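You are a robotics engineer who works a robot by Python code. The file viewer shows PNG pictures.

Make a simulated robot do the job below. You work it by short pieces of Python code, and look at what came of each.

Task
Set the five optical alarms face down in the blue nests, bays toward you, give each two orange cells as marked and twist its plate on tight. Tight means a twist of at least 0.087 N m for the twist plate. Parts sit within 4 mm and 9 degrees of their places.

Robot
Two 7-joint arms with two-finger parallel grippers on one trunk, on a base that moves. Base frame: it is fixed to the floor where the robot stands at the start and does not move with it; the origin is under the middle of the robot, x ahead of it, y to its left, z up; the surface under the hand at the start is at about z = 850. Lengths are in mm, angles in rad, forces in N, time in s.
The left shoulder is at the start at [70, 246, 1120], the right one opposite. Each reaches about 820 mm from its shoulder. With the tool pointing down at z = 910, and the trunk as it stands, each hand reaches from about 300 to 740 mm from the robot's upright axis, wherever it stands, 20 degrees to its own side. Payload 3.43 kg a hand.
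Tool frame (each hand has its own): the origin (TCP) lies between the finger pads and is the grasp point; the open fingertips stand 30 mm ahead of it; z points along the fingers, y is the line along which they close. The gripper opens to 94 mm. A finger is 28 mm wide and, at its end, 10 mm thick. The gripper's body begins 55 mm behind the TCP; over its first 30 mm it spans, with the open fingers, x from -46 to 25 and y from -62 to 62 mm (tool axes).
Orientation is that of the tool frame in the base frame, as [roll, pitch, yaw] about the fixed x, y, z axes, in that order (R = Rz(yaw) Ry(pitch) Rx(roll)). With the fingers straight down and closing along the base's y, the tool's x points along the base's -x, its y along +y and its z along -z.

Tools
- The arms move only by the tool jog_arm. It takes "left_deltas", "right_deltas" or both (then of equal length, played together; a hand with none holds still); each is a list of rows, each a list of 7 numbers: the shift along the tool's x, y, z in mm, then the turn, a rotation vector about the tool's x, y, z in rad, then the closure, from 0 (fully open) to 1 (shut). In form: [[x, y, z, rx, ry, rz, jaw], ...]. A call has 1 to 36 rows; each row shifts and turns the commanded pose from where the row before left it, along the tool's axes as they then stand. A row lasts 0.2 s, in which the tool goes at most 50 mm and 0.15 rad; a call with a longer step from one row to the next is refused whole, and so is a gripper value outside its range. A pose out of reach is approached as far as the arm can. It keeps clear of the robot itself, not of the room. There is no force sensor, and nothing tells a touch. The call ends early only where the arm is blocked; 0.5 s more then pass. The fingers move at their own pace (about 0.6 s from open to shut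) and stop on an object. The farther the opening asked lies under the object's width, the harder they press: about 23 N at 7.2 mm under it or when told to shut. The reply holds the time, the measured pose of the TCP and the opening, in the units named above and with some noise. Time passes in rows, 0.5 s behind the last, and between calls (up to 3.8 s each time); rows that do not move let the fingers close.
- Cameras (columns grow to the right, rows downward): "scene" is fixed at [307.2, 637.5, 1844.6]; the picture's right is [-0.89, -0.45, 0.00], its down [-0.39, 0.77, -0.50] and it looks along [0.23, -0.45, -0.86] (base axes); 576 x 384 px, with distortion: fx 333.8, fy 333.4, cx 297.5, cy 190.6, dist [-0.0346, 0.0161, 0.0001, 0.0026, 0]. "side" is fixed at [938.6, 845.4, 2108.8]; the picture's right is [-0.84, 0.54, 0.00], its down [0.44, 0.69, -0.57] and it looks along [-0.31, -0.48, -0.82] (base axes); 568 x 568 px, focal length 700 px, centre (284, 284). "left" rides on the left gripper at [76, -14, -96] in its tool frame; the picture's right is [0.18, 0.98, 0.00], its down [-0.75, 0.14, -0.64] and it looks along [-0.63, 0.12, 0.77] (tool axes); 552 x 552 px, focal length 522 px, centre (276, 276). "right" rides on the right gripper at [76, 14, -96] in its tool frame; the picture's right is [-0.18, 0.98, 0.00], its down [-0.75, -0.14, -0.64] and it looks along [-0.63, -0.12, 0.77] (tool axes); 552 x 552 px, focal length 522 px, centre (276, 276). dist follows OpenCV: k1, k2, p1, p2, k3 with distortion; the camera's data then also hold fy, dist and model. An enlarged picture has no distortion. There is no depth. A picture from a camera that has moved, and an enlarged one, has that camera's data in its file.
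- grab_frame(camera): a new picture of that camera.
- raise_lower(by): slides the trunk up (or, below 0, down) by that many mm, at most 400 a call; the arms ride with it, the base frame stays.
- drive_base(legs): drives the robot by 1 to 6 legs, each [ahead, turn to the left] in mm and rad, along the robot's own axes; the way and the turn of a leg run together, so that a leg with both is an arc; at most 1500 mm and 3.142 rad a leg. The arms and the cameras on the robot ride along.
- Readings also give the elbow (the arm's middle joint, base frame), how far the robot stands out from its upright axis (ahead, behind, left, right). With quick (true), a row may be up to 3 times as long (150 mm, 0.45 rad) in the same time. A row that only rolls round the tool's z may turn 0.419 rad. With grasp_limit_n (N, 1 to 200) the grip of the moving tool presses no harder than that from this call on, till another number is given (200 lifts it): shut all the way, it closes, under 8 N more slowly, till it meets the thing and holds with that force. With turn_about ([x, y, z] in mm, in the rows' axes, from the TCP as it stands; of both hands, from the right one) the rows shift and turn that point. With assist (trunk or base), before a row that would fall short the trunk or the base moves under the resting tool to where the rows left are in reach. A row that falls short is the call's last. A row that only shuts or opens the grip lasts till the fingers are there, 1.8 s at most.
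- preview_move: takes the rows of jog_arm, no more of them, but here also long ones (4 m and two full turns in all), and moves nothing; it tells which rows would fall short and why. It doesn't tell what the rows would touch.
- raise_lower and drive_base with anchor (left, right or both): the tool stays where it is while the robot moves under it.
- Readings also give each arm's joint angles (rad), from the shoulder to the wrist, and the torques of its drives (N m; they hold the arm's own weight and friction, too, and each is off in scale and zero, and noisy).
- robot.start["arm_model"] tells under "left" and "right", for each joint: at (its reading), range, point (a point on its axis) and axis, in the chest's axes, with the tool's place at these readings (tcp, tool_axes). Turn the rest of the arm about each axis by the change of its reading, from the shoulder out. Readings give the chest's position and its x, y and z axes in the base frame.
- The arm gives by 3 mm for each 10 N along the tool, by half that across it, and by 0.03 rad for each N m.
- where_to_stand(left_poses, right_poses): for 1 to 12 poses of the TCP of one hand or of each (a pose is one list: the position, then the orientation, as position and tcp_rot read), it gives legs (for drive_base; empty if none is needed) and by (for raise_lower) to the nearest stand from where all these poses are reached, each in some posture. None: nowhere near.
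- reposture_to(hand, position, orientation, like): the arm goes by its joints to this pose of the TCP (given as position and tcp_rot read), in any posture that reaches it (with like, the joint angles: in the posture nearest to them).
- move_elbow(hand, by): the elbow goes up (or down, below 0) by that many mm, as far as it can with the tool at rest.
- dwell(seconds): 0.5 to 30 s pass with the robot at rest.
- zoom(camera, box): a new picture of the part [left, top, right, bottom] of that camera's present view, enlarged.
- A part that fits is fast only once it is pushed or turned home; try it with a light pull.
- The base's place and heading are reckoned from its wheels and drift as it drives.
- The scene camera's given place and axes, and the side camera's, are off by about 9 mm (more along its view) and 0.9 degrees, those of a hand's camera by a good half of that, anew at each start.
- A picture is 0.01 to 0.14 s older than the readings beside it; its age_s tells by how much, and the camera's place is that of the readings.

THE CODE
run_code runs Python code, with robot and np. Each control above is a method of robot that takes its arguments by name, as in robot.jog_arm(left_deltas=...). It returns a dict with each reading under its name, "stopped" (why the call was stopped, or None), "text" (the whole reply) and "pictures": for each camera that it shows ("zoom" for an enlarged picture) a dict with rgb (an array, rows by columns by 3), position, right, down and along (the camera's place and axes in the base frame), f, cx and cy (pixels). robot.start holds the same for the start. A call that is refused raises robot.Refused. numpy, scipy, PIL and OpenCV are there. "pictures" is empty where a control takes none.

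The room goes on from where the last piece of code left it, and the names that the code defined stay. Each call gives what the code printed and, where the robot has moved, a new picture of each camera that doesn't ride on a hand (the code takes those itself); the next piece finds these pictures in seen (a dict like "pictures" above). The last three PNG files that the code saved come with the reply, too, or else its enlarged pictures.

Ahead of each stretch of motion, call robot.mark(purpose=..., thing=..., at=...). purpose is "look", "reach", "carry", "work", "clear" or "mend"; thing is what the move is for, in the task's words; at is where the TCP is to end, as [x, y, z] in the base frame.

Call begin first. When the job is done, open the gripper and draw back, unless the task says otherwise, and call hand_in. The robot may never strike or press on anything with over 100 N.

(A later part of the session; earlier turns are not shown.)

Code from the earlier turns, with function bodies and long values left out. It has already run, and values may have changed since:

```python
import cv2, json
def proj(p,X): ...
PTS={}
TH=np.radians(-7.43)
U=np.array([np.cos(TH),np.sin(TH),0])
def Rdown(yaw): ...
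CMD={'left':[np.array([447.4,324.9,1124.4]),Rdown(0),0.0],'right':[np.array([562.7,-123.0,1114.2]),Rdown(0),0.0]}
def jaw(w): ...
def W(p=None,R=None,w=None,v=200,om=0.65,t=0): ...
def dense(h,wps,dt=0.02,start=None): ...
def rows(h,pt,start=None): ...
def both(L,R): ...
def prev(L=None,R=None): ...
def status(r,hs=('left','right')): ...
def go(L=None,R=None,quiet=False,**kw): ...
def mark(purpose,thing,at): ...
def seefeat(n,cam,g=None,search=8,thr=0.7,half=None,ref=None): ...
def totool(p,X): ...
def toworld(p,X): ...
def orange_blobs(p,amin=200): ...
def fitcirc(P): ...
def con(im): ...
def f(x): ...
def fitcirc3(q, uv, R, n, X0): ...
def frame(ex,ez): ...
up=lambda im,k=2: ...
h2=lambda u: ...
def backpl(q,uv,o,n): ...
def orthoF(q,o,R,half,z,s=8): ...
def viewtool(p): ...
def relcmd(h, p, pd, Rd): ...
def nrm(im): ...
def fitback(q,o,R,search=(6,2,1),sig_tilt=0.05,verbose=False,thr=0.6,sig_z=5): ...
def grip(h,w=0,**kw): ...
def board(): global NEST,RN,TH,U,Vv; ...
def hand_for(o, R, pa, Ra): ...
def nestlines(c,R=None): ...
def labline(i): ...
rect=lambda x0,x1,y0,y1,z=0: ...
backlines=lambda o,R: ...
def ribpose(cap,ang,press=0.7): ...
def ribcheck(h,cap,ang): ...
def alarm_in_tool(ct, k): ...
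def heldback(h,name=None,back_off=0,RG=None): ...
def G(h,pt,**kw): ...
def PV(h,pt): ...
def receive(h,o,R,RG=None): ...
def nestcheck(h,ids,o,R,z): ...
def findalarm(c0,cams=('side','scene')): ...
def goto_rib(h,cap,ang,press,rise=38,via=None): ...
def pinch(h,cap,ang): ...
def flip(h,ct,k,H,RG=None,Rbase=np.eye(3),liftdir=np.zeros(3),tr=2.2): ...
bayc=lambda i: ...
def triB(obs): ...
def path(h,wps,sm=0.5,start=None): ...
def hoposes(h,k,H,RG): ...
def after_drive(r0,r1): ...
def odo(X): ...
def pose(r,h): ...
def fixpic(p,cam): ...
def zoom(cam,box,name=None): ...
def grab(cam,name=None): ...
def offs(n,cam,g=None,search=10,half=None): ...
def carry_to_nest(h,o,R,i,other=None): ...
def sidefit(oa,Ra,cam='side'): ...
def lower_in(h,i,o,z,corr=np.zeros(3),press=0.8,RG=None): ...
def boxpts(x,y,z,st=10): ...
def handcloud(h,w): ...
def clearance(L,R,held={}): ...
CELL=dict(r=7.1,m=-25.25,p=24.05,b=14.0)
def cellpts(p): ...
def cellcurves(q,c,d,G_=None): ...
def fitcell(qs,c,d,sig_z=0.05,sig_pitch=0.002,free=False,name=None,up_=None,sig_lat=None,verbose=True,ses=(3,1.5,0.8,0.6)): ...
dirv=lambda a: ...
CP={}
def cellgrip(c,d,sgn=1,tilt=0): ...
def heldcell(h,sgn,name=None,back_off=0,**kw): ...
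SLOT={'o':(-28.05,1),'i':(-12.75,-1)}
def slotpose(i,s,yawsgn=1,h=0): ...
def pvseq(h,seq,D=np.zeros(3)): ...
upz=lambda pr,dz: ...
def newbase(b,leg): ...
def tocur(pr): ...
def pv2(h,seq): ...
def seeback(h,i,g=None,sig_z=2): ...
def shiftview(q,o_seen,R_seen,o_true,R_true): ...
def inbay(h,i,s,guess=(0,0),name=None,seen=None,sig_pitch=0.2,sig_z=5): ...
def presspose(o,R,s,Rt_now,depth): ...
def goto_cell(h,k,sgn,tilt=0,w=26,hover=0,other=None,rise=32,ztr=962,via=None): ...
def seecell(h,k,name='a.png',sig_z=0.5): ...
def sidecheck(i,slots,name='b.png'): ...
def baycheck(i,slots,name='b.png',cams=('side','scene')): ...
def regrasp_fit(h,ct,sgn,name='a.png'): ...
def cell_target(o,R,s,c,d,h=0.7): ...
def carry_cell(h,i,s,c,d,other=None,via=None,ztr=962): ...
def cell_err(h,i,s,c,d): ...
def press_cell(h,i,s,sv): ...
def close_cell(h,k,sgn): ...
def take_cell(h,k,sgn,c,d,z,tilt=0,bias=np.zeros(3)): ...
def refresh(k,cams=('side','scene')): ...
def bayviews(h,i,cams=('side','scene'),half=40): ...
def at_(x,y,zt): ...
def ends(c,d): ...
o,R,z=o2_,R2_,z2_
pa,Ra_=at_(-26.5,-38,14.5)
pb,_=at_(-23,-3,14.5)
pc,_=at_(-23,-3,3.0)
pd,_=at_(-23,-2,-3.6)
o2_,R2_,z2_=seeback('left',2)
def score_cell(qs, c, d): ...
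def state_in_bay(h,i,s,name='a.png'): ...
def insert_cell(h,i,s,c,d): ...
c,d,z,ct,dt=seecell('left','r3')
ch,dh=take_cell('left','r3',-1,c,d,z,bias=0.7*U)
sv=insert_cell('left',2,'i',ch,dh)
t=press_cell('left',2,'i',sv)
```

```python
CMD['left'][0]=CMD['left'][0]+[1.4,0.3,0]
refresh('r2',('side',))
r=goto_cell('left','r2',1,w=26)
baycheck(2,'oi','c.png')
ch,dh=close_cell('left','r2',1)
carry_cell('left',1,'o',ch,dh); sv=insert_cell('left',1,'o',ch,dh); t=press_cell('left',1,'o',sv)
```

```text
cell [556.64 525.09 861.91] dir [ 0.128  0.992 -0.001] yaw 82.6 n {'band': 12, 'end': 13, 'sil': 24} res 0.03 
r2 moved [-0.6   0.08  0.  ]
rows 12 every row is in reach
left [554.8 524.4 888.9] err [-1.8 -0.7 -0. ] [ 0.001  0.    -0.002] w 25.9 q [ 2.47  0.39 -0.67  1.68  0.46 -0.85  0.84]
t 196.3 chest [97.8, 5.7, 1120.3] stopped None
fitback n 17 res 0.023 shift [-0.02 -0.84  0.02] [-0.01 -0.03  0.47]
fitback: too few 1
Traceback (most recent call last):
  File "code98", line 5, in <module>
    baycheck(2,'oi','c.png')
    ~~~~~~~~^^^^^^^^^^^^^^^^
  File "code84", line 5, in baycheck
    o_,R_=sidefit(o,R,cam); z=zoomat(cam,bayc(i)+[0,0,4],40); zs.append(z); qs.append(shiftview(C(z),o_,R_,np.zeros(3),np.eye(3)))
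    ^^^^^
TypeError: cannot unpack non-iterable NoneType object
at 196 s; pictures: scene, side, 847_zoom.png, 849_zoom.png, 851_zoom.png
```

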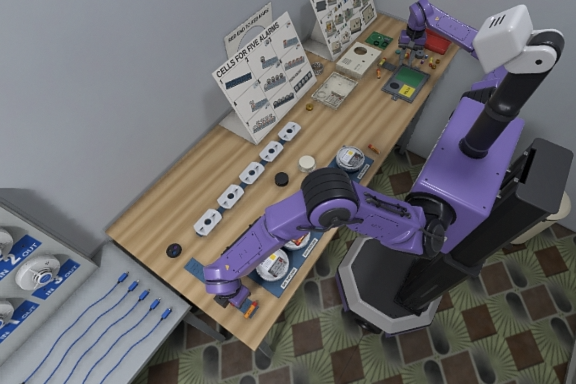

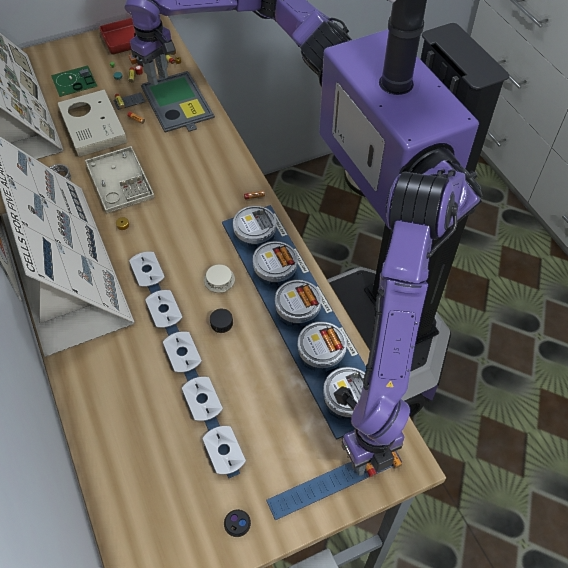

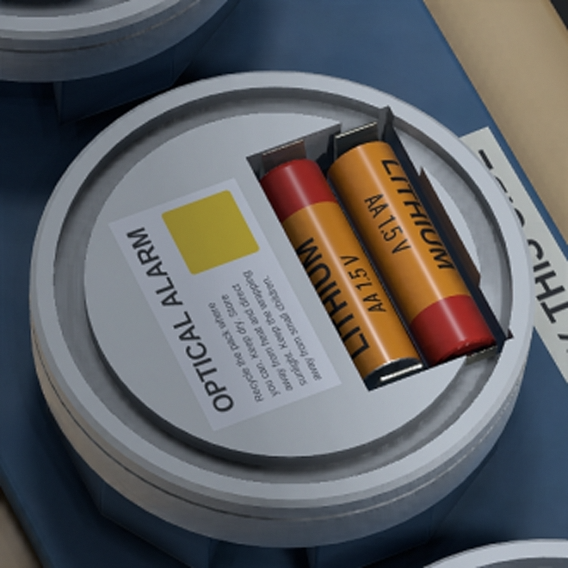

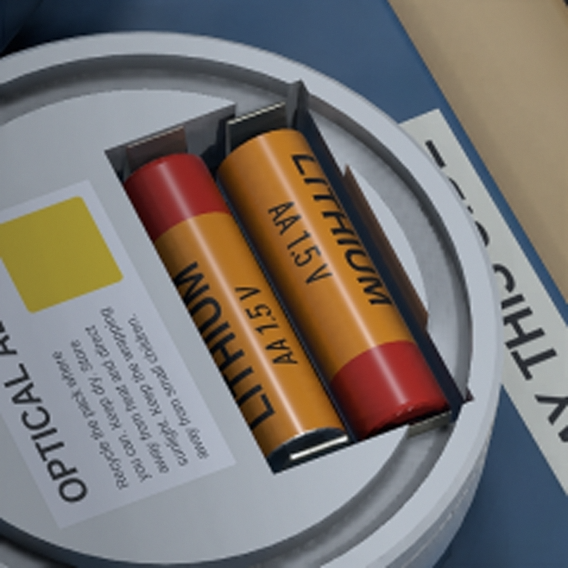

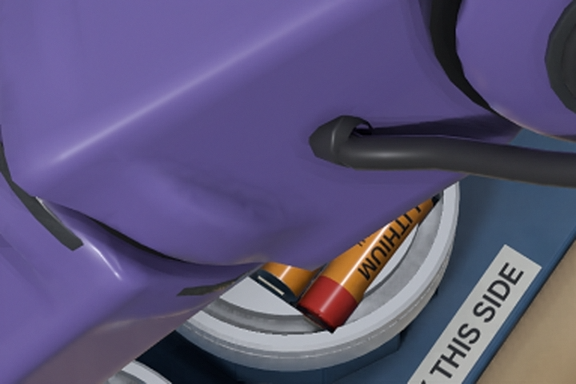

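```python
ch,dh=close_cell('left','r2',1)
carry_cell('left',1,'o',ch,dh); sv=insert_cell('left',1,'o',ch,dh); t=press_cell('left',1,'o',sv)
```

```text
cell [555.11 525.04 861.23] dir [ 0.128  0.992 -0.002] yaw 82.7 n {'band': 12, 'sil': 17, 'end+': 13, 'end': 12} res 0.03 
in tool [ 0.3   0.26 27.13] [-1.     0.003  0.001]
left [555.1 524.3 888.9] err [-1.5 -0.8 -0. ] [-0.001  0.003  0.007] w 13.1 q [ 2.47  0.39 -0.67  1.68  0.46 -0.85  0.84]
t 197.0 chest [97.8, 5.7, 1120.3] stopped None
cell [1.800e-01 2.000e-02 2.716e+01] dir [-1.     0.003  0.001] yaw 179.8 n {'band': 6, 'end': 12, 'sil': 13, 'end+': 8} res 0.03 
rows 9 every row is in reach
left [481.4 401.2 938.1] err [-1.2 -1.4 -1.4] [-0.002  0.004  0.006] w 13.1 q [ 2.79  0.04 -0.63  2.23  0.48 -0.74  0.88]
t 199.1 chest [97.9, 5.8, 1120.3] stopped None
cell [ 2.300e-01 -1.000e-02  2.715e+01] dir [-1. -0. -0.] yaw -180.0 n {'band': 6, 'end': 11, 'sil': 11, 'end+': 6} res 0.04 
fitback n 15 res 0.018 shift [-1.38 -1.53 -0.84] [0.03 0.09 0.12]
cell off slot [ 0.25 -0.29 14.09] dir [-0.003  1.    -0.003] tips above deck 11.25
fitback n 15 res 0.012 shift [-1.24 -2.12  1.16] [0.04 0.07 0.16]
cell off slot [-0.19  0.42  3.44] dir [0.006 1.    0.003] tips above deck 0.6
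cell [ 0.23  0.04 27.16] dir [-1.     0.002  0.   ] yaw 179.9 n {'band': 6, 'end': 11, 'sil': 11, 'end+': 7} res 0.05 
fitback n 15 res 0.017 shift [-0.44  0.16  1.27] [0.   0.   0.06]
fitback: too few 2
fitback n 15 res 0.018 shift [-0.45  0.16  1.28] [0.   0.   0.06]
in bay score 105 [-28.2   2.5  -1.6] [0.006 1.    0.008]
pitch 0.4 minus bottom [-28.3 -22.4  -8.8] plus bottom [-28.1  26.2  -8.5] nub [-28.1  27.3  -1.4]
left [485.3 398.4 925.8] err [-2.1 -1.6  2. ] [ 0.004  0.002 -0.003] w 0.0 q [ 2.75  0.06 -0.61  2.22  0.49 -0.69  0.87]
t 203.5 chest [96.4, 3.9, 1119.8] stopped None
fitback n 17 res 0.01 shift [-1.56 -0.41  0.35] [-0.01  0.09  0.84]
tips [-22.47   0.8   -1.62]
at 203 s; pictures: scene, side, a.png, b.png
```

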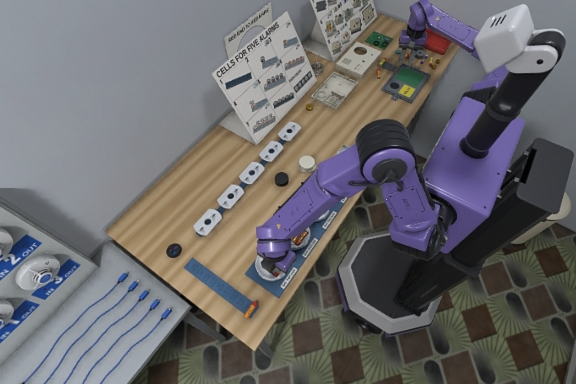

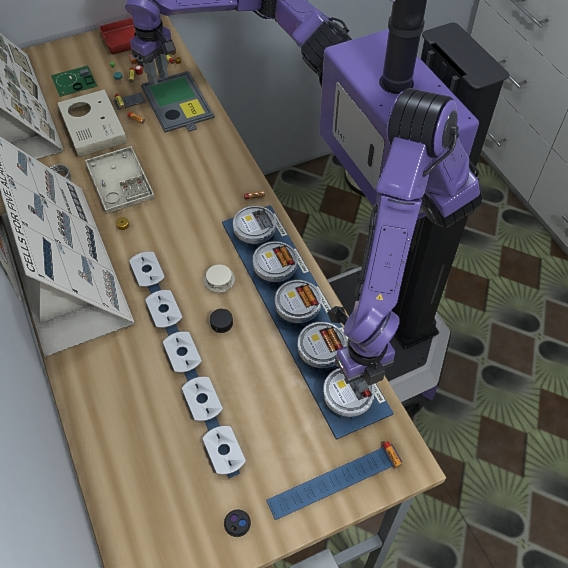

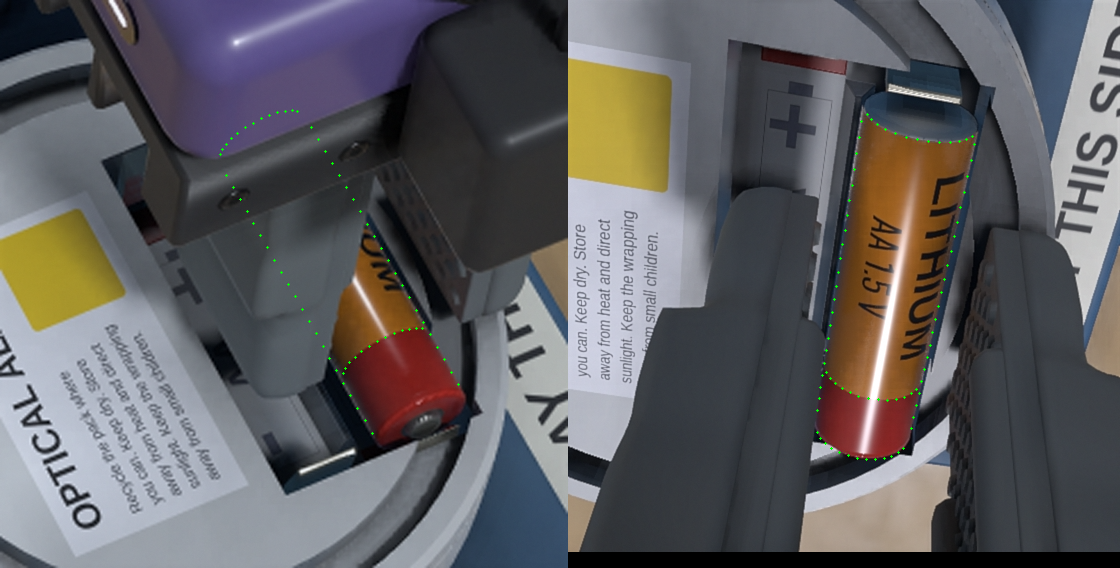

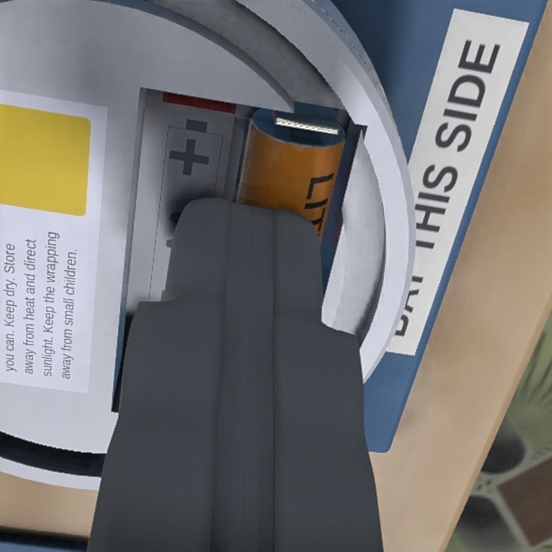

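```python
r=goto_cell('left','r1',-1,w=26,ztr=950)
ch,dh=close_cell('left','r1',-1)
carry_cell('left',1,'i',ch,dh,ztr=955); sv=insert_cell('left',1,'i',ch,dh); t=press_cell('left',1,'i',sv)
```

```text
rows 10 every row is in reach
left [503.7 535.2 888.2] err [-2.3  0.3 -0.4] [ 0.     0.002 -0.002] w 25.9 q [ 2.58  0.41 -0.77  1.83  0.41 -0.76  0.73]
t 205.9 chest [96.9, 4.5, 1119.6] stopped None
cell [504.2  534.04 861.64] dir [-0.13  -0.992 -0.001] yaw -97.4 n {'band': 10, 'end': 12, 'sil': 27} res 0.02 
in tool [ 0.67  0.67 26.83] [ 1.    -0.003 -0.001]
left [503.7 535.2 888. ] err [-2.3  0.3 -0.6] [0.003 0.002 0.006] w 13.2 q [ 2.57  0.4  -0.77  1.83  0.41 -0.76  0.74]
t 206.5 chest [96.9, 4.6, 1119.6] stopped None
cell [ 0.46  0.12 26.78] dir [ 1.    -0.     0.001] yaw -0.0 n {'band': 11, 'end': 7, 'sil': 16} res 0.05 
rows 9 every row is in reach
left [495.2 395.9 938.2] err [-2.2 -1.3 -1.3] [0.001 0.003 0.002] w 13.2 q [ 2.76  0.03 -0.6   2.19  0.51 -0.76  0.92]
t 208.8 chest [96.8, 4.4, 1119.6] stopped None
cell [ 0.5   0.05 26.8 ] dir [ 1.    -0.002 -0.001] yaw -0.1 n {'band': 12, 'sil': 15, 'end': 5} res 0.04 
fitback n 12 res 0.021 shift [0.45 0.83 0.41] [ 0.07 -0.14  0.83]
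cell off slot [ 0.96  0.58 15.31] dir [-0.013 -1.    -0.003] tips above deck 12.09
fitback n 11 res 0.017 shift [-0.98 -1.48 -0.02] [-0.09  0.02  0.95]
cell off slot [-0.87  0.79  3.98] dir [-0.005 -1.     0.003] tips above deck 0.75
cell [ 0.49  0.04 26.8 ] dir [1. 0. 0.] yaw 0.0 n {'band': 12, 'sil': 9, 'end': 5} res 0.04 
fitback n 12 res 0.017 shift [-0.02 -1.22 -0.14] [-0.14 -0.03  0.85]
fitback: too few 2
fitback n 12 res 0.018 shift [-0.02 -1.21 -0.14] [-0.14 -0.03  0.85]
in bay score 90 [-13.4  -1.5  -4.7] [-0.009 -0.988  0.157]
pitch 9.0 minus bottom [-13.1  22.  -15.6] plus bottom [-13.6 -25.9  -7.9] nub [-13.6 -26.   -0.8]
left [490.2 399.4 925.7] err [-2.   1.1  2.1] [ 0.006 -0.     0.001] w 0.0 q [ 2.74  0.05 -0.6   2.21  0.5  -0.69  0.89]
t 212.9 chest [96.7, 4.4, 1118.7] stopped None
fitback n 15 res 0.015 shift [-0.19  0.25 -0.09] [-0.02  0.04  0.79]
tips [-17.32   0.12  -1.63]
at 213 s; pictures: scene, side, a.png, b.png
```

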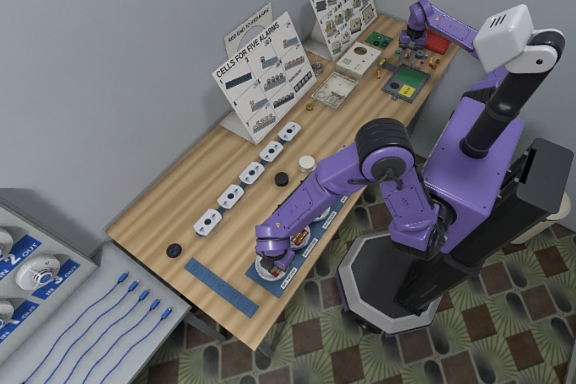

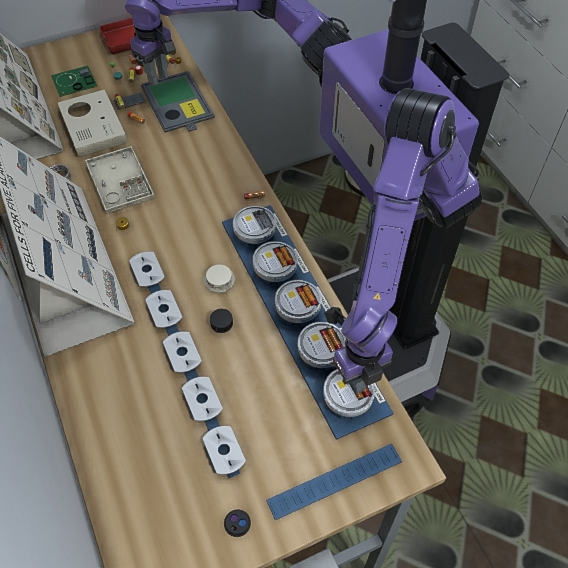

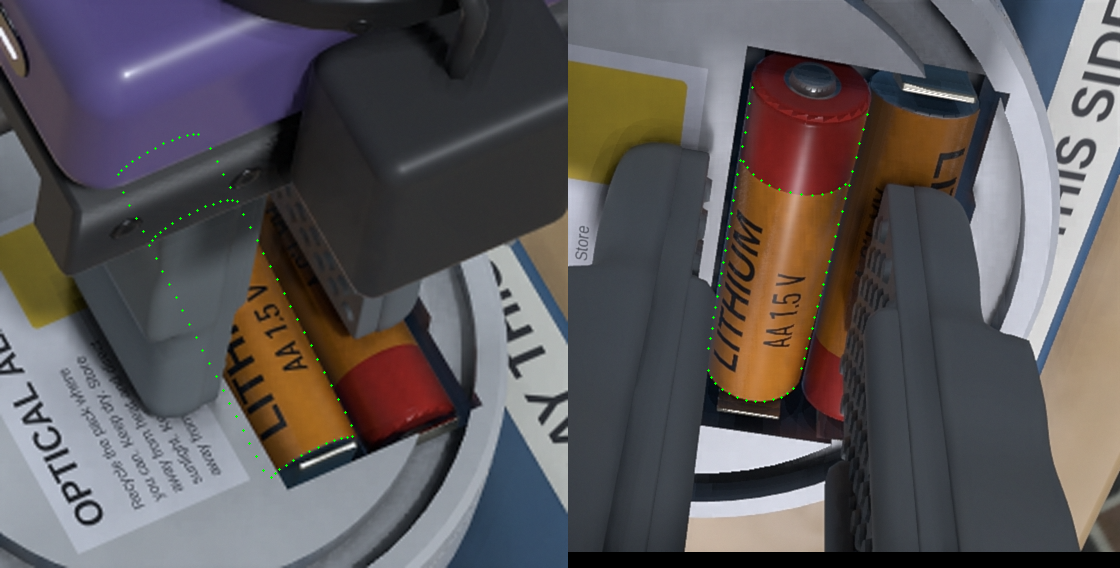

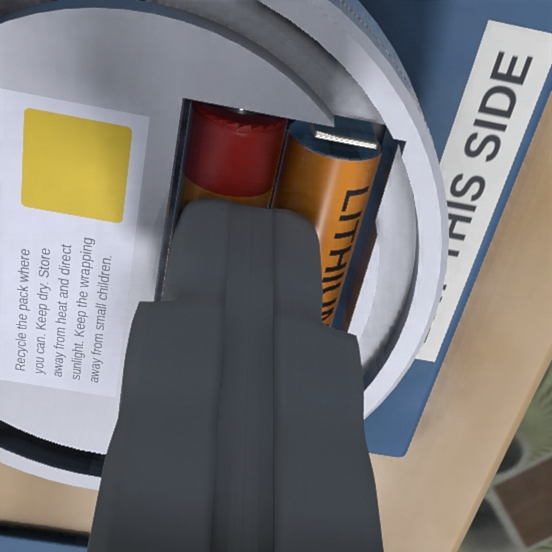

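```python
RP=Rdown(TH+np.pi/2); p0=CMD['left'][0]
pL=path('left',[W(p0+[0,0,35],v=110),W(p0+[45,-5,40],v=220),W(PTS['pl1']+[0,0,62],RP,72,v=220)],sm=0.4)
pc,Rc=cellgrip(*CP['q2'],1)
pR=path('right',[W(pc+[0,0,50],Rc,v=150),W(pc+[0,0,15],v=90)],sm=0.4)
assert prev(pL,pR).startswith('every'); mark('reach','orange cell',pc); r=go(pL,pR)
c,d,z,ct,dt=seecell('right','q2'); baycheck(1,'oi','c.png'); grab('left','b.png')
```

```text
rows 10 every row is in reach
left [765.9 363.9 926.3] err [-1.5  1.  -1.9] [ 0.001  0.003 -0.001] w 72.2 q [ 2.04  0.15 -0.37  0.91  0.68 -1.37  1.51]
right [ 514.6 -558.3  898.1] err [-3.   2.2 -1.3] [ 0.013  0.004 -0.006] w 26.4 q [ 2.25  1.36  0.7   1.54  1.23  1.64 -2.48]
t 215.7 chest [97.1, 5.5, 1119.0] stopped None
cell [ 518.37 -561.9   858.13] dir [ 0.403 -0.915 -0.006] yaw -66.2 n {'band': 13, 'sil': 44, 'end+': 13, 'end': 13} res 0.06 
in tool [-3.83  1.5  40.23] [-1.     0.005 -0.006]
fitback n 17 res 0.022 shift [-0.28 -0.4   0.02] [-0.   -0.02  0.68]
fitback n 17 res 0.013 shift [-0.03 -0.3   0.01] [-0.01  0.    0.61]
cell [-27.85   2.04  -8.85] dir [ 0.004  1.    -0.008] yaw 89.8 n {'band': 25, 'end': 26, 'sil': 38} res 0.03 
  alarm 1 o [-27.9   2.   -8.9] [ 0.004  1.    -0.008]
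cell [-13.26  -1.69  -8.83] dir [-0.005 -1.     0.009] yaw -90.3 n {'band': 24, 'sil': 36, 'end+': 24, 'end': 22} res 0.05 
  alarm 1 i [-13.3  -1.7  -8.8] [-0.005 -1.     0.009]
at 216 s; pictures: scene, side, a.png, c.png, b.png
```

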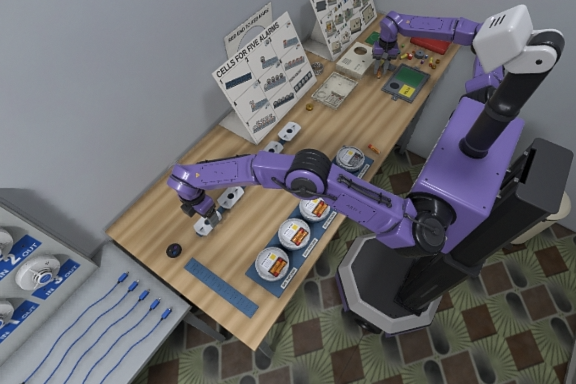

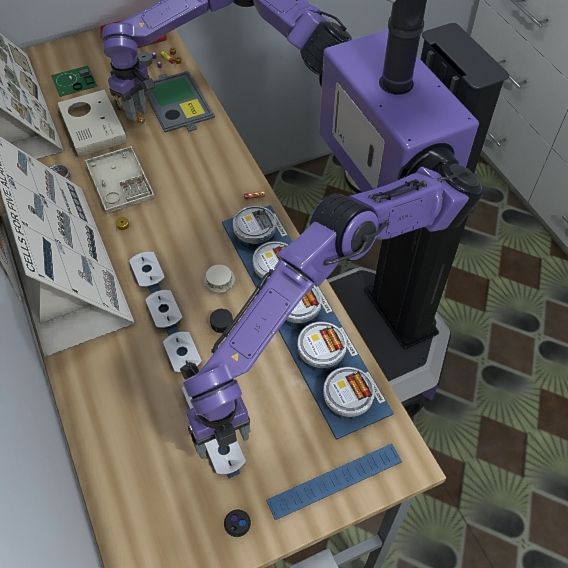

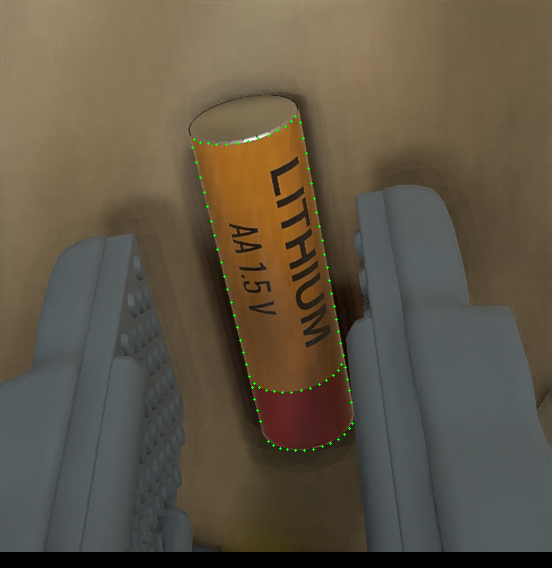

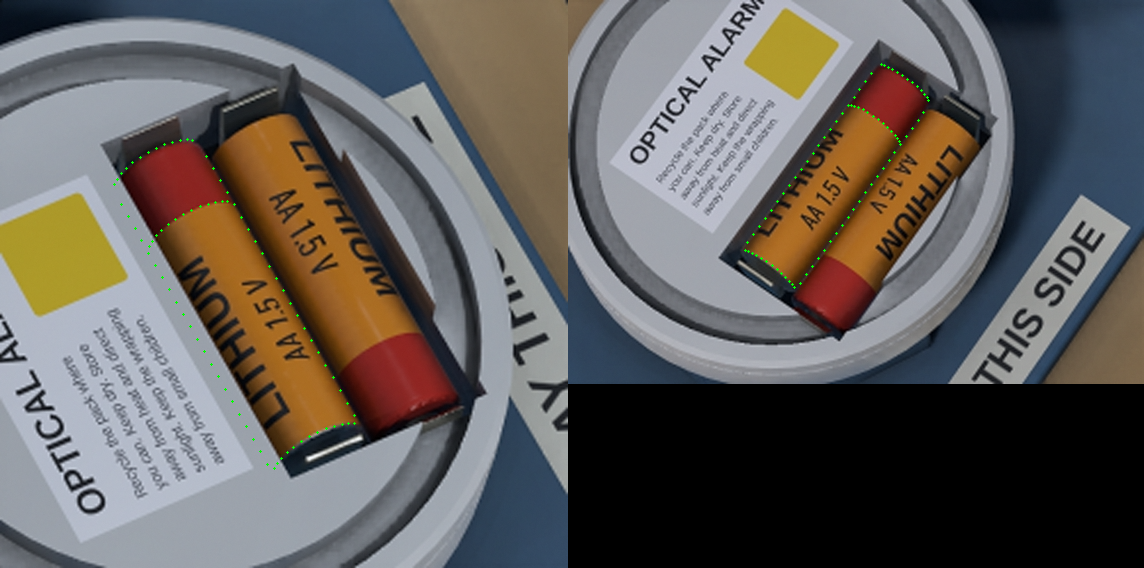

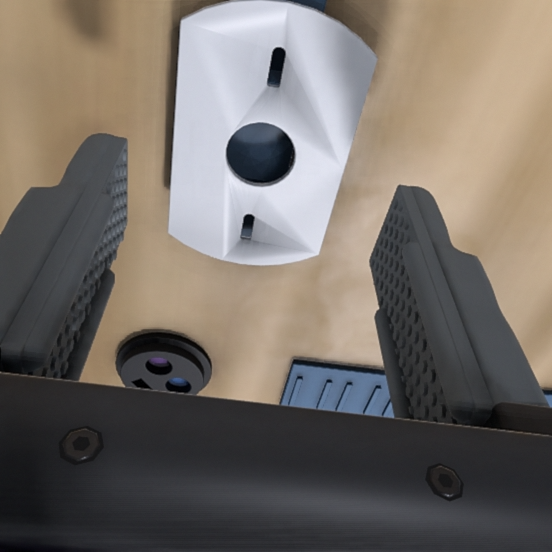

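```python
ch,dh=take_cell('right','q2',1,c,d,z)
carry_cell('right',5,'i',ch,dh)
```

```text
cell [ 517.28 -562.2   858.77] dir [ 0.403 -0.915 -0.006] yaw -66.2 n {'band': 12, 'sil': 44, 'end+': 13, 'end': 13} res 0.06 
in tool [ 0.55 -0.09 27.55] [-1.    -0.005  0.006]
right [ 517.7 -561.7  884.1] err [-2.7  1.4 -1.8] [ 0.01   0.005 -0.003] w 13.0 q [ 2.21  1.34  0.69  1.52  1.25  1.59 -2.46]
t 217.2 chest [97.1, 5.6, 1119.0] stopped None
cell [ 0.06  0.03 27.59] dir [-1.    -0.002  0.005] yaw -179.9 n {'band': 5, 'end': 13, 'sil': 22} res 0.05 
rows 17 every row is in reach
right [435.8 -58.6 943.3] err [-2.   1.4  3.8] [ 0.009  0.005 -0.002] w 13.0 q [ 2.02  0.47  1.24  2.16  1.43  1.48 -0.4 ]
t 221.0 chest [98.1, 5.3, 1119.0] stopped None
at 221 s; pictures: scene, side, 935_zoom.png, 937_zoom.png
```

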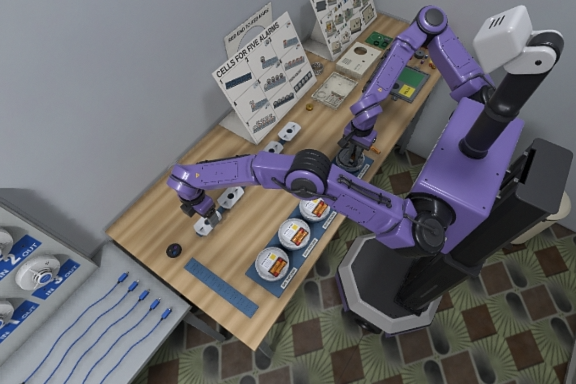

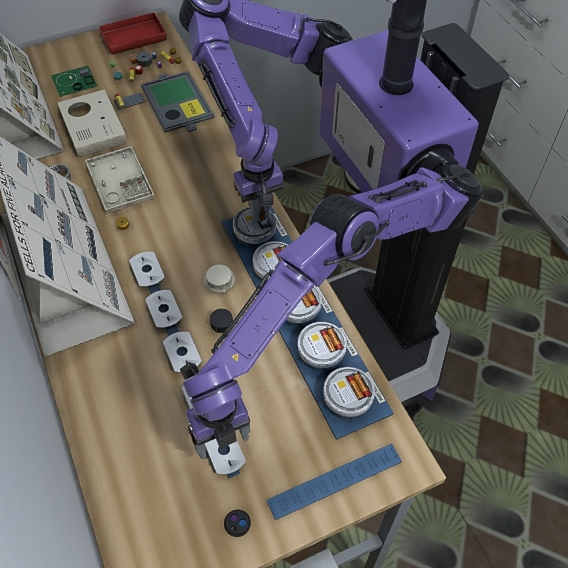

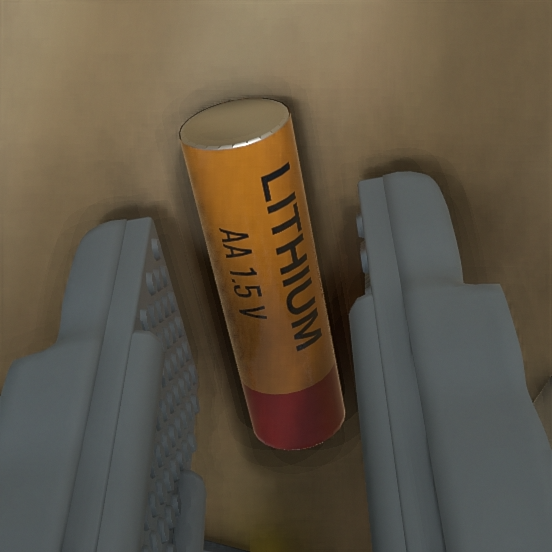

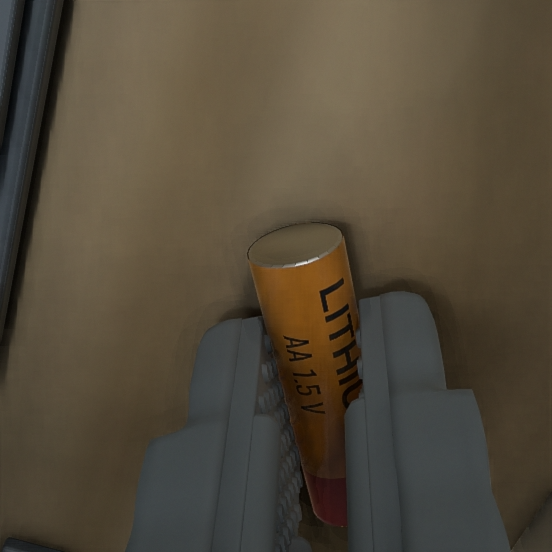

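```python
import inspect
sv=insert_cell('right',5,'i',ch,dh)
```

```text
cell [-0.04  0.05 27.63] dir [-1.    -0.002  0.003] yaw -179.9 n {'band': 4, 'end+': 0, 'sil': 3, 'end': 10} res 0.02 
fitback n 13 res 0.016 shift [ 0.2  -0.24 -0.34] [-0.08 -0.07  0.05]
cell off slot [-1.32  1.85 18.43] dir [-0.003 -1.    -0.015] tips above deck 16.02
fitback n 10 res 0.009 shift [-2.31 -1.09  0.17] [-0.15 -0.04  0.13]
cell off slot [0.6  0.37 2.87] dir [-0.002 -1.    -0.008] tips above deck 0.47
cell [-0.04  0.09 27.66] dir [-1.     0.001  0.004] yaw 179.9 n {'band': 3, 'end+': 5, 'sil': 2, 'end': 10} res 0.02 
fitback n 9 res 0.02 shift [-0.02 -1.03  1.02] [-0.14  0.04 -0.02]
fitback n 9 res 0.021 shift [-0.02 -1.03  1.02] [-0.14  0.03 -0.03]
in bay score 89 [-12.6  -1.5  -3.4] [-0.004 -0.992  0.127]
pitch 7.3 minus bottom [-12.5  22.3 -13.6] plus bottom [-12.7 -25.8  -7.4] nub [-12.7 -26.1  -0.2]
at 223 s; pictures: scene, side, a.png
```

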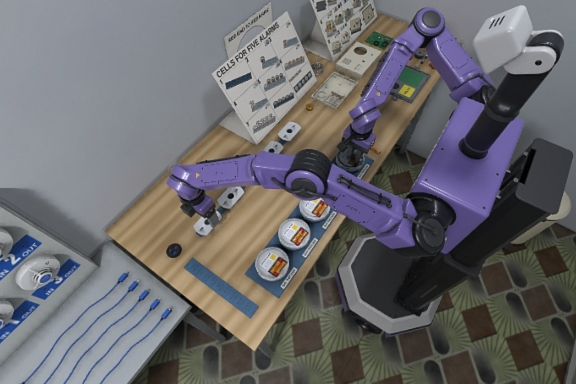

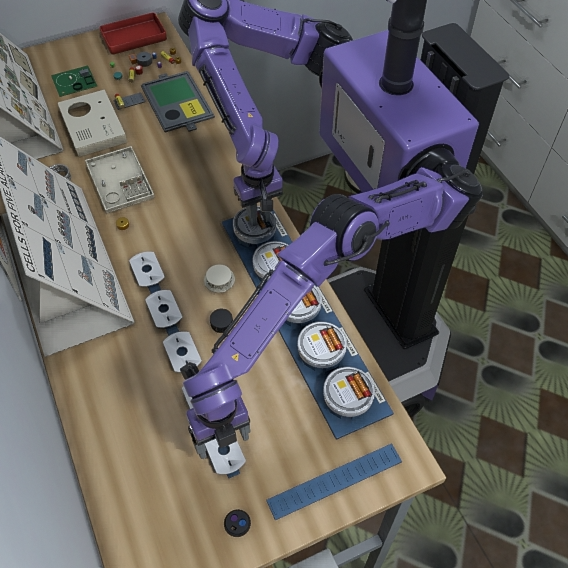

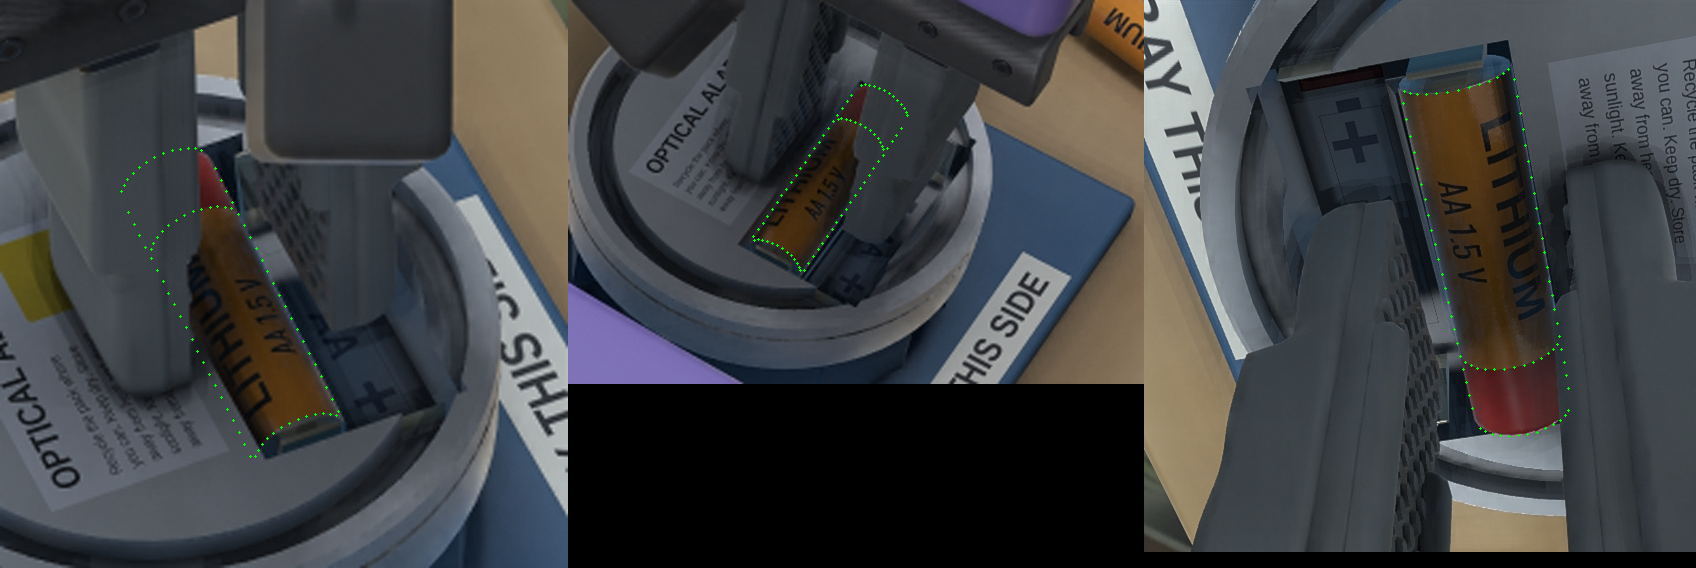

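```python
t=press_cell('right',5,'i',sv)
```

```text
right [432.4 -58.7 925.9] err [-0.9  0.9  5.9] [ 0.007 -0.001 -0.007] w 0.1 q [ 2.    0.45  1.21  2.17  1.39  1.46 -0.36]
t 225.3 chest [97.0, 4.1, 1117.4] stopped None
fitback n 16 res 0.016 shift [-0.41 -0.57  0.3 ] [-0.01  0.04 -0.03]
tips [-17.85  -0.62  -1.44]
at 225 s; pictures: scene, side, b.png
```

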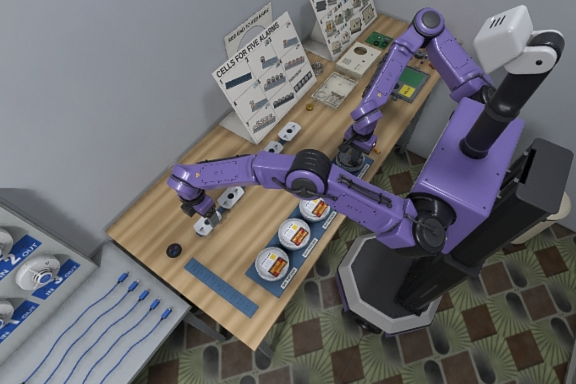

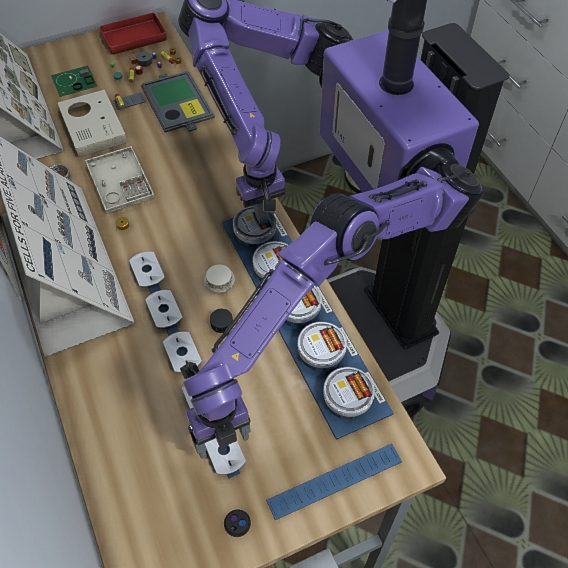

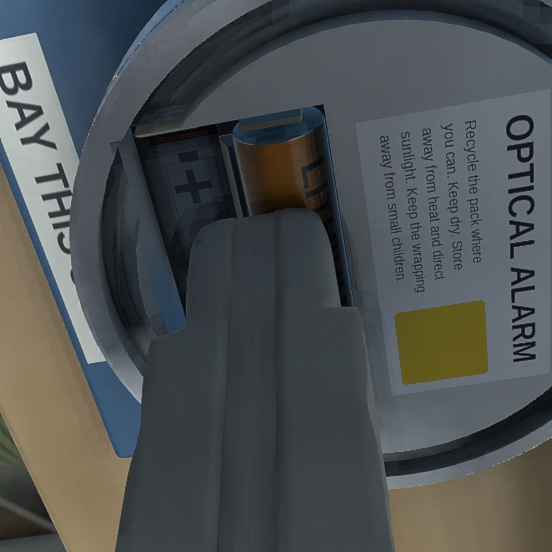

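```python
print(CP['q1'])
goto_cell('right','q1',-1,hover=15)
c,d,z=seecell('right','q1')[:3]
baycheck(5,'i',cams=('side',))
```

```text
(array([ 392.93998428, -162.0591892 ,  857.34912524]), array([ 9.44663707e-01, -3.28040359e-01,  6.14902482e-05]))
rows 19 every row is in reach
right [ 389.9 -159.4  901.3] err [-3.   2.7  2. ] [0.007 0.005 0.   ] w 25.9 q [1.96 0.89 1.11 2.47 1.16 1.53 1.3 ]
t 229.5 chest [98.2, 4.5, 1119.5] stopped None
cell [ 392.07 -163.98  858.35] dir [ 0.943 -0.333  0.002] yaw -19.4 n {'band': 13, 'sil': 40, 'end': 11} res 0.07 
in tool [ 3.55  3.18 44.3 ] [ 1.     0.006 -0.008]
fitback n 17 res 0.024 shift [-0.05  0.45  0.02] [-0.01 -0.04 -0.12]
cell [-12.59  -2.13  -9.31] dir [-0.001 -1.     0.003] yaw -90.1 n {'band': 10, 'sil': 21, 'end+': 10, 'end': 9} res 0.03 
  alarm 5 i [-12.6  -2.1  -9.3] [-0.001 -1.     0.003]
at 230 s; pictures: scene, side, a.png, b.png
```

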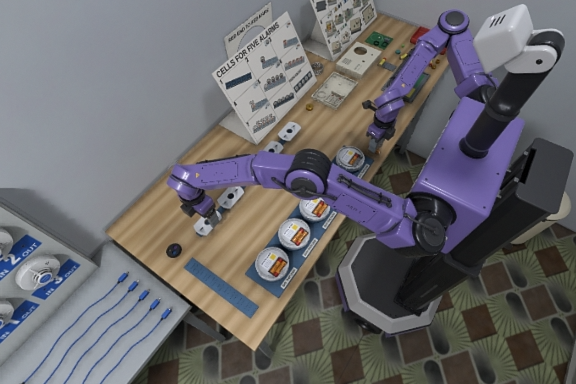

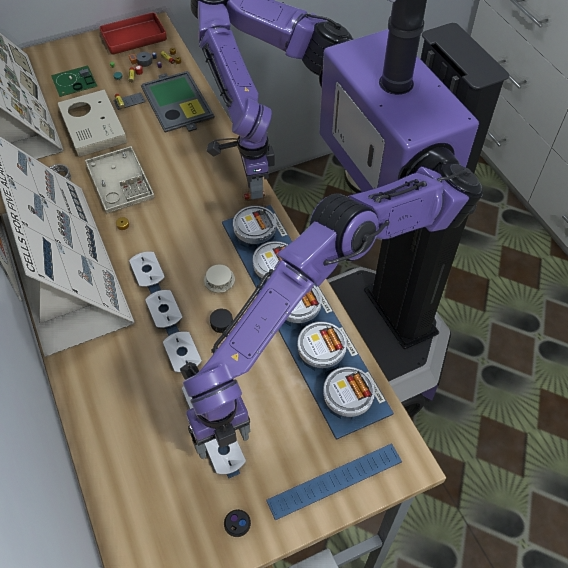

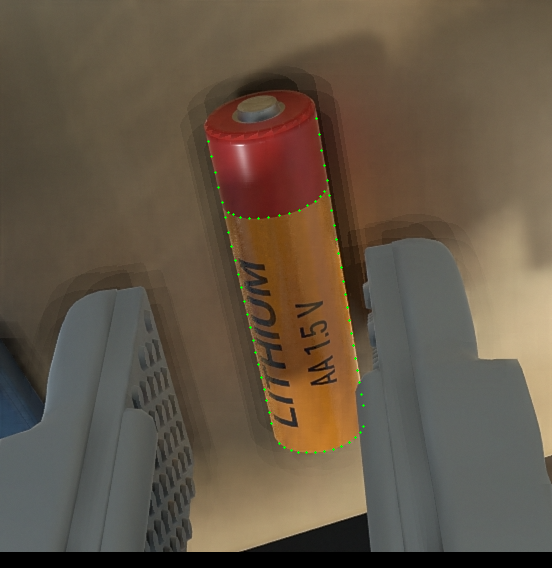

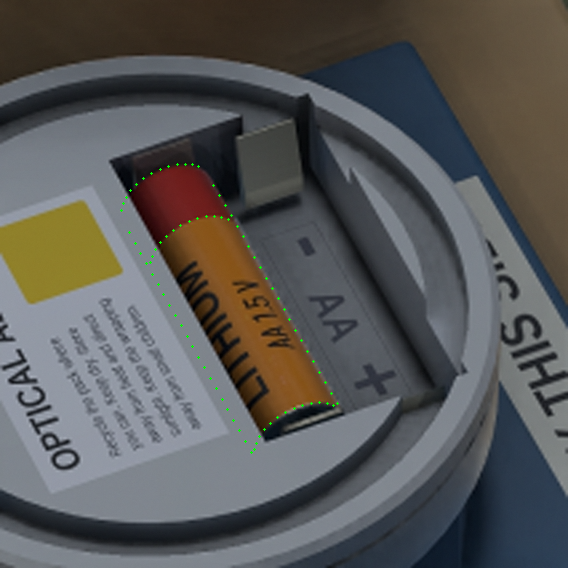

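```python
ch,dh=take_cell('right','q1',-1,c,d,z)
carry_cell('right',5,'o',ch,dh)
```

```text
cell [ 392.6  -165.04  858.1 ] dir [ 0.944 -0.331  0.003] yaw -19.3 n {'band': 12, 'sil': 38, 'end': 13} res 0.09 
in tool [-0.43  0.81 26.37] [ 1.    -0.004 -0.004]
right [ 394.3 -162.7  882.2] err [-0.9  3.4  0.4] [ 0.007  0.003 -0.003] w 12.9 q [1.92 0.88 1.07 2.45 1.11 1.5  1.32]
t 231.4 chest [98.3, 4.6, 1119.5] stopped None
cell [-0.78  0.05 26.37] dir [ 1.     0.007 -0.004] yaw 0.4 n {'band': 10, 'sil': 21, 'end': 5} res 0.03 
rows 20 every row is in reach
right [422.4 -50.9 941.6] err [-0.8  2.1  2.1] [ 0.007 -0.    -0.   ] w 12.9 q [ 2.01  0.45  1.25  2.19  1.41  1.48 -0.35]
t 235.8 chest [98.3, 4.6, 1119.5] stopped None
at 236 s; pictures: scene, side, 981_zoom.png, 983_zoom.png
```

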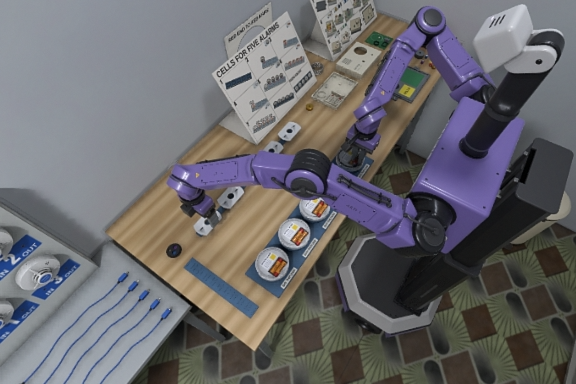

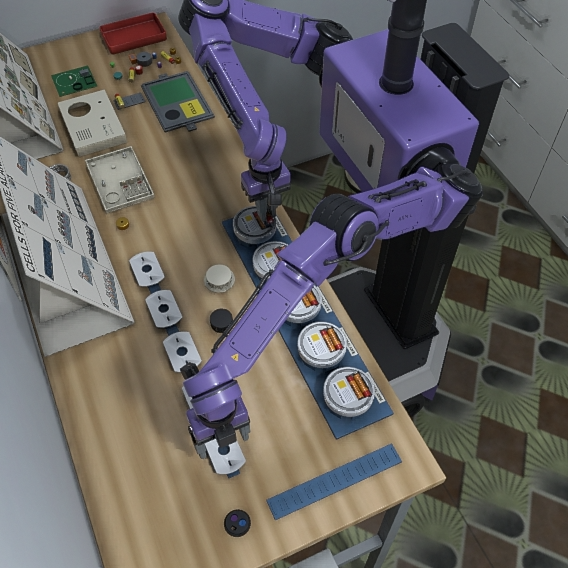

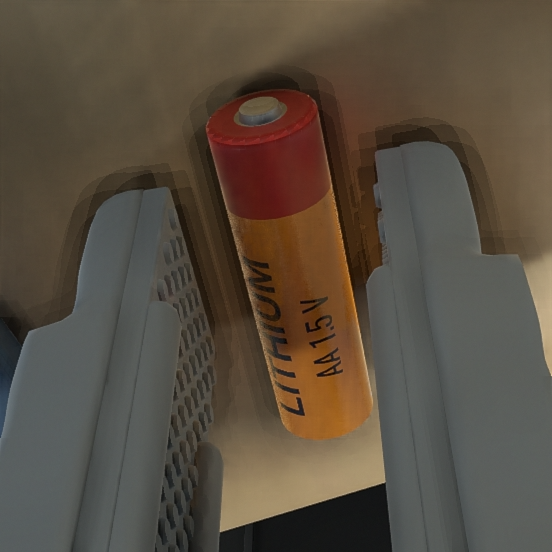

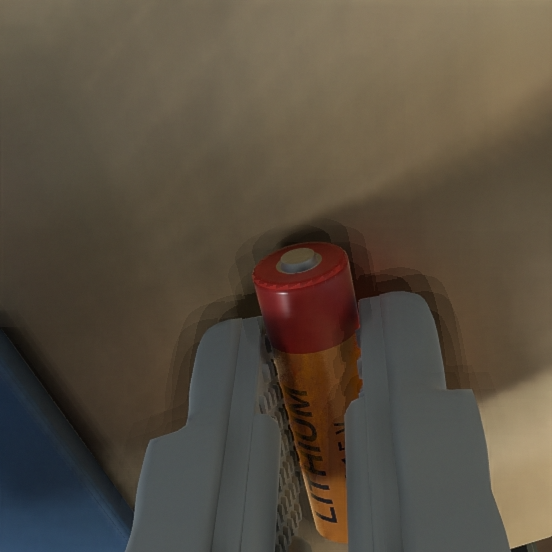

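```python
sv=insert_cell('right',5,'o',ch,dh)
```

```text
cell [-0.8   0.08 26.41] dir [ 1.     0.002 -0.004] yaw 0.1 n {'band': 9, 'sil': 3, 'end': 5} res 0.03 
fitback n 15 res 0.018 shift [-0.28 -1.1   0.51] [0.05 0.08 0.06]
cell off slot [-1.000e-02  2.590e+00  1.876e+01] dir [0.003 1.    0.01 ] tips above deck 15.13
fitback n 15 res 0.014 shift [-0.97 -0.76  0.23] [0.02 0.08 0.18]
cell off slot [0.5  0.61 4.19] dir [0.004 1.    0.01 ] tips above deck 0.56
cell [-0.81  0.12 26.39] dir [ 1.     0.004 -0.002] yaw 0.2 n {'band': 9, 'sil': 5, 'end': 5} res 0.03 
fitback n 14 res 0.017 shift [-0.29 -1.23  0.18] [-0.06 -0.01  0.13]
fitback n 14 res 0.017 shift [-0.29 -1.23  0.19] [-0.06 -0.01  0.13]
in bay score 134 [-27.4   2.2  -4.6] [0.018 0.987 0.159]
pitch 9.1 minus bottom [-27.9 -21.3 -15.6] plus bottom [-27.   26.6  -7.8] nub [-27.   26.7  -0.7]
at 238 s; pictures: scene, side, a.png
```

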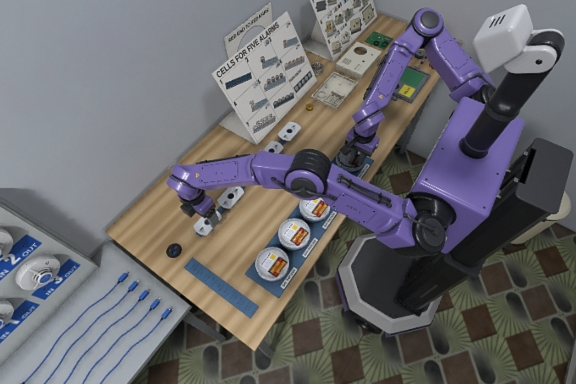

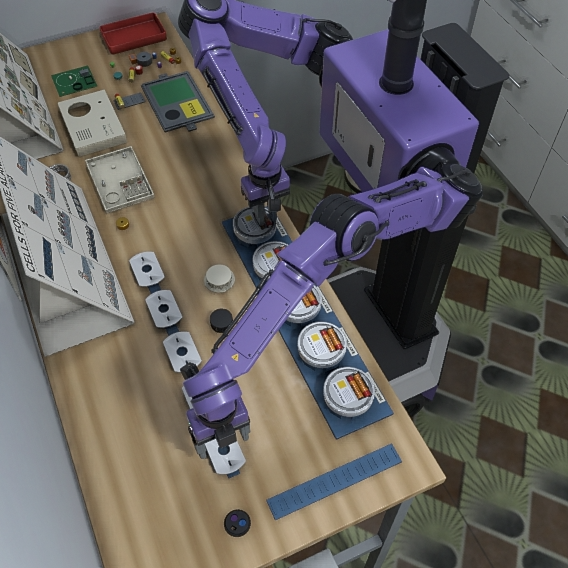

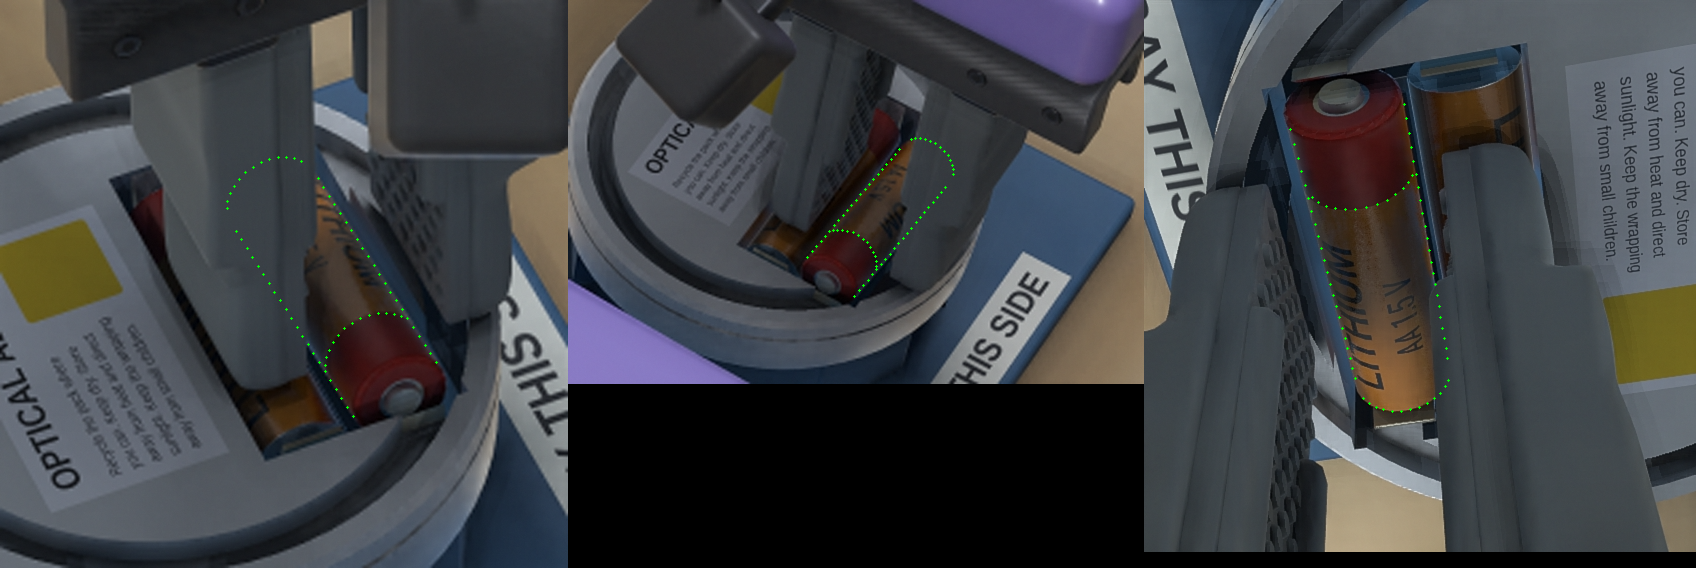

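```python
t=press_cell('right',5,'o',sv)
```

```text
right [425.9 -58.6 926.3] err [-0.8  1.1  5.4] [ 0.009  0.003 -0.003] w 0.0 q [ 1.99  0.46  1.22  2.19  1.38  1.45 -0.34]
t 240.3 chest [97.8, 4.4, 1119.6] stopped None
fitback n 17 res 0.019 shift [-0.73  0.87 -0.3 ] [ 0.18 -0.07 -0.1 ]
tips [-23.7   -1.77  -1.47]
at 240 s; pictures: scene, side, b.png
```

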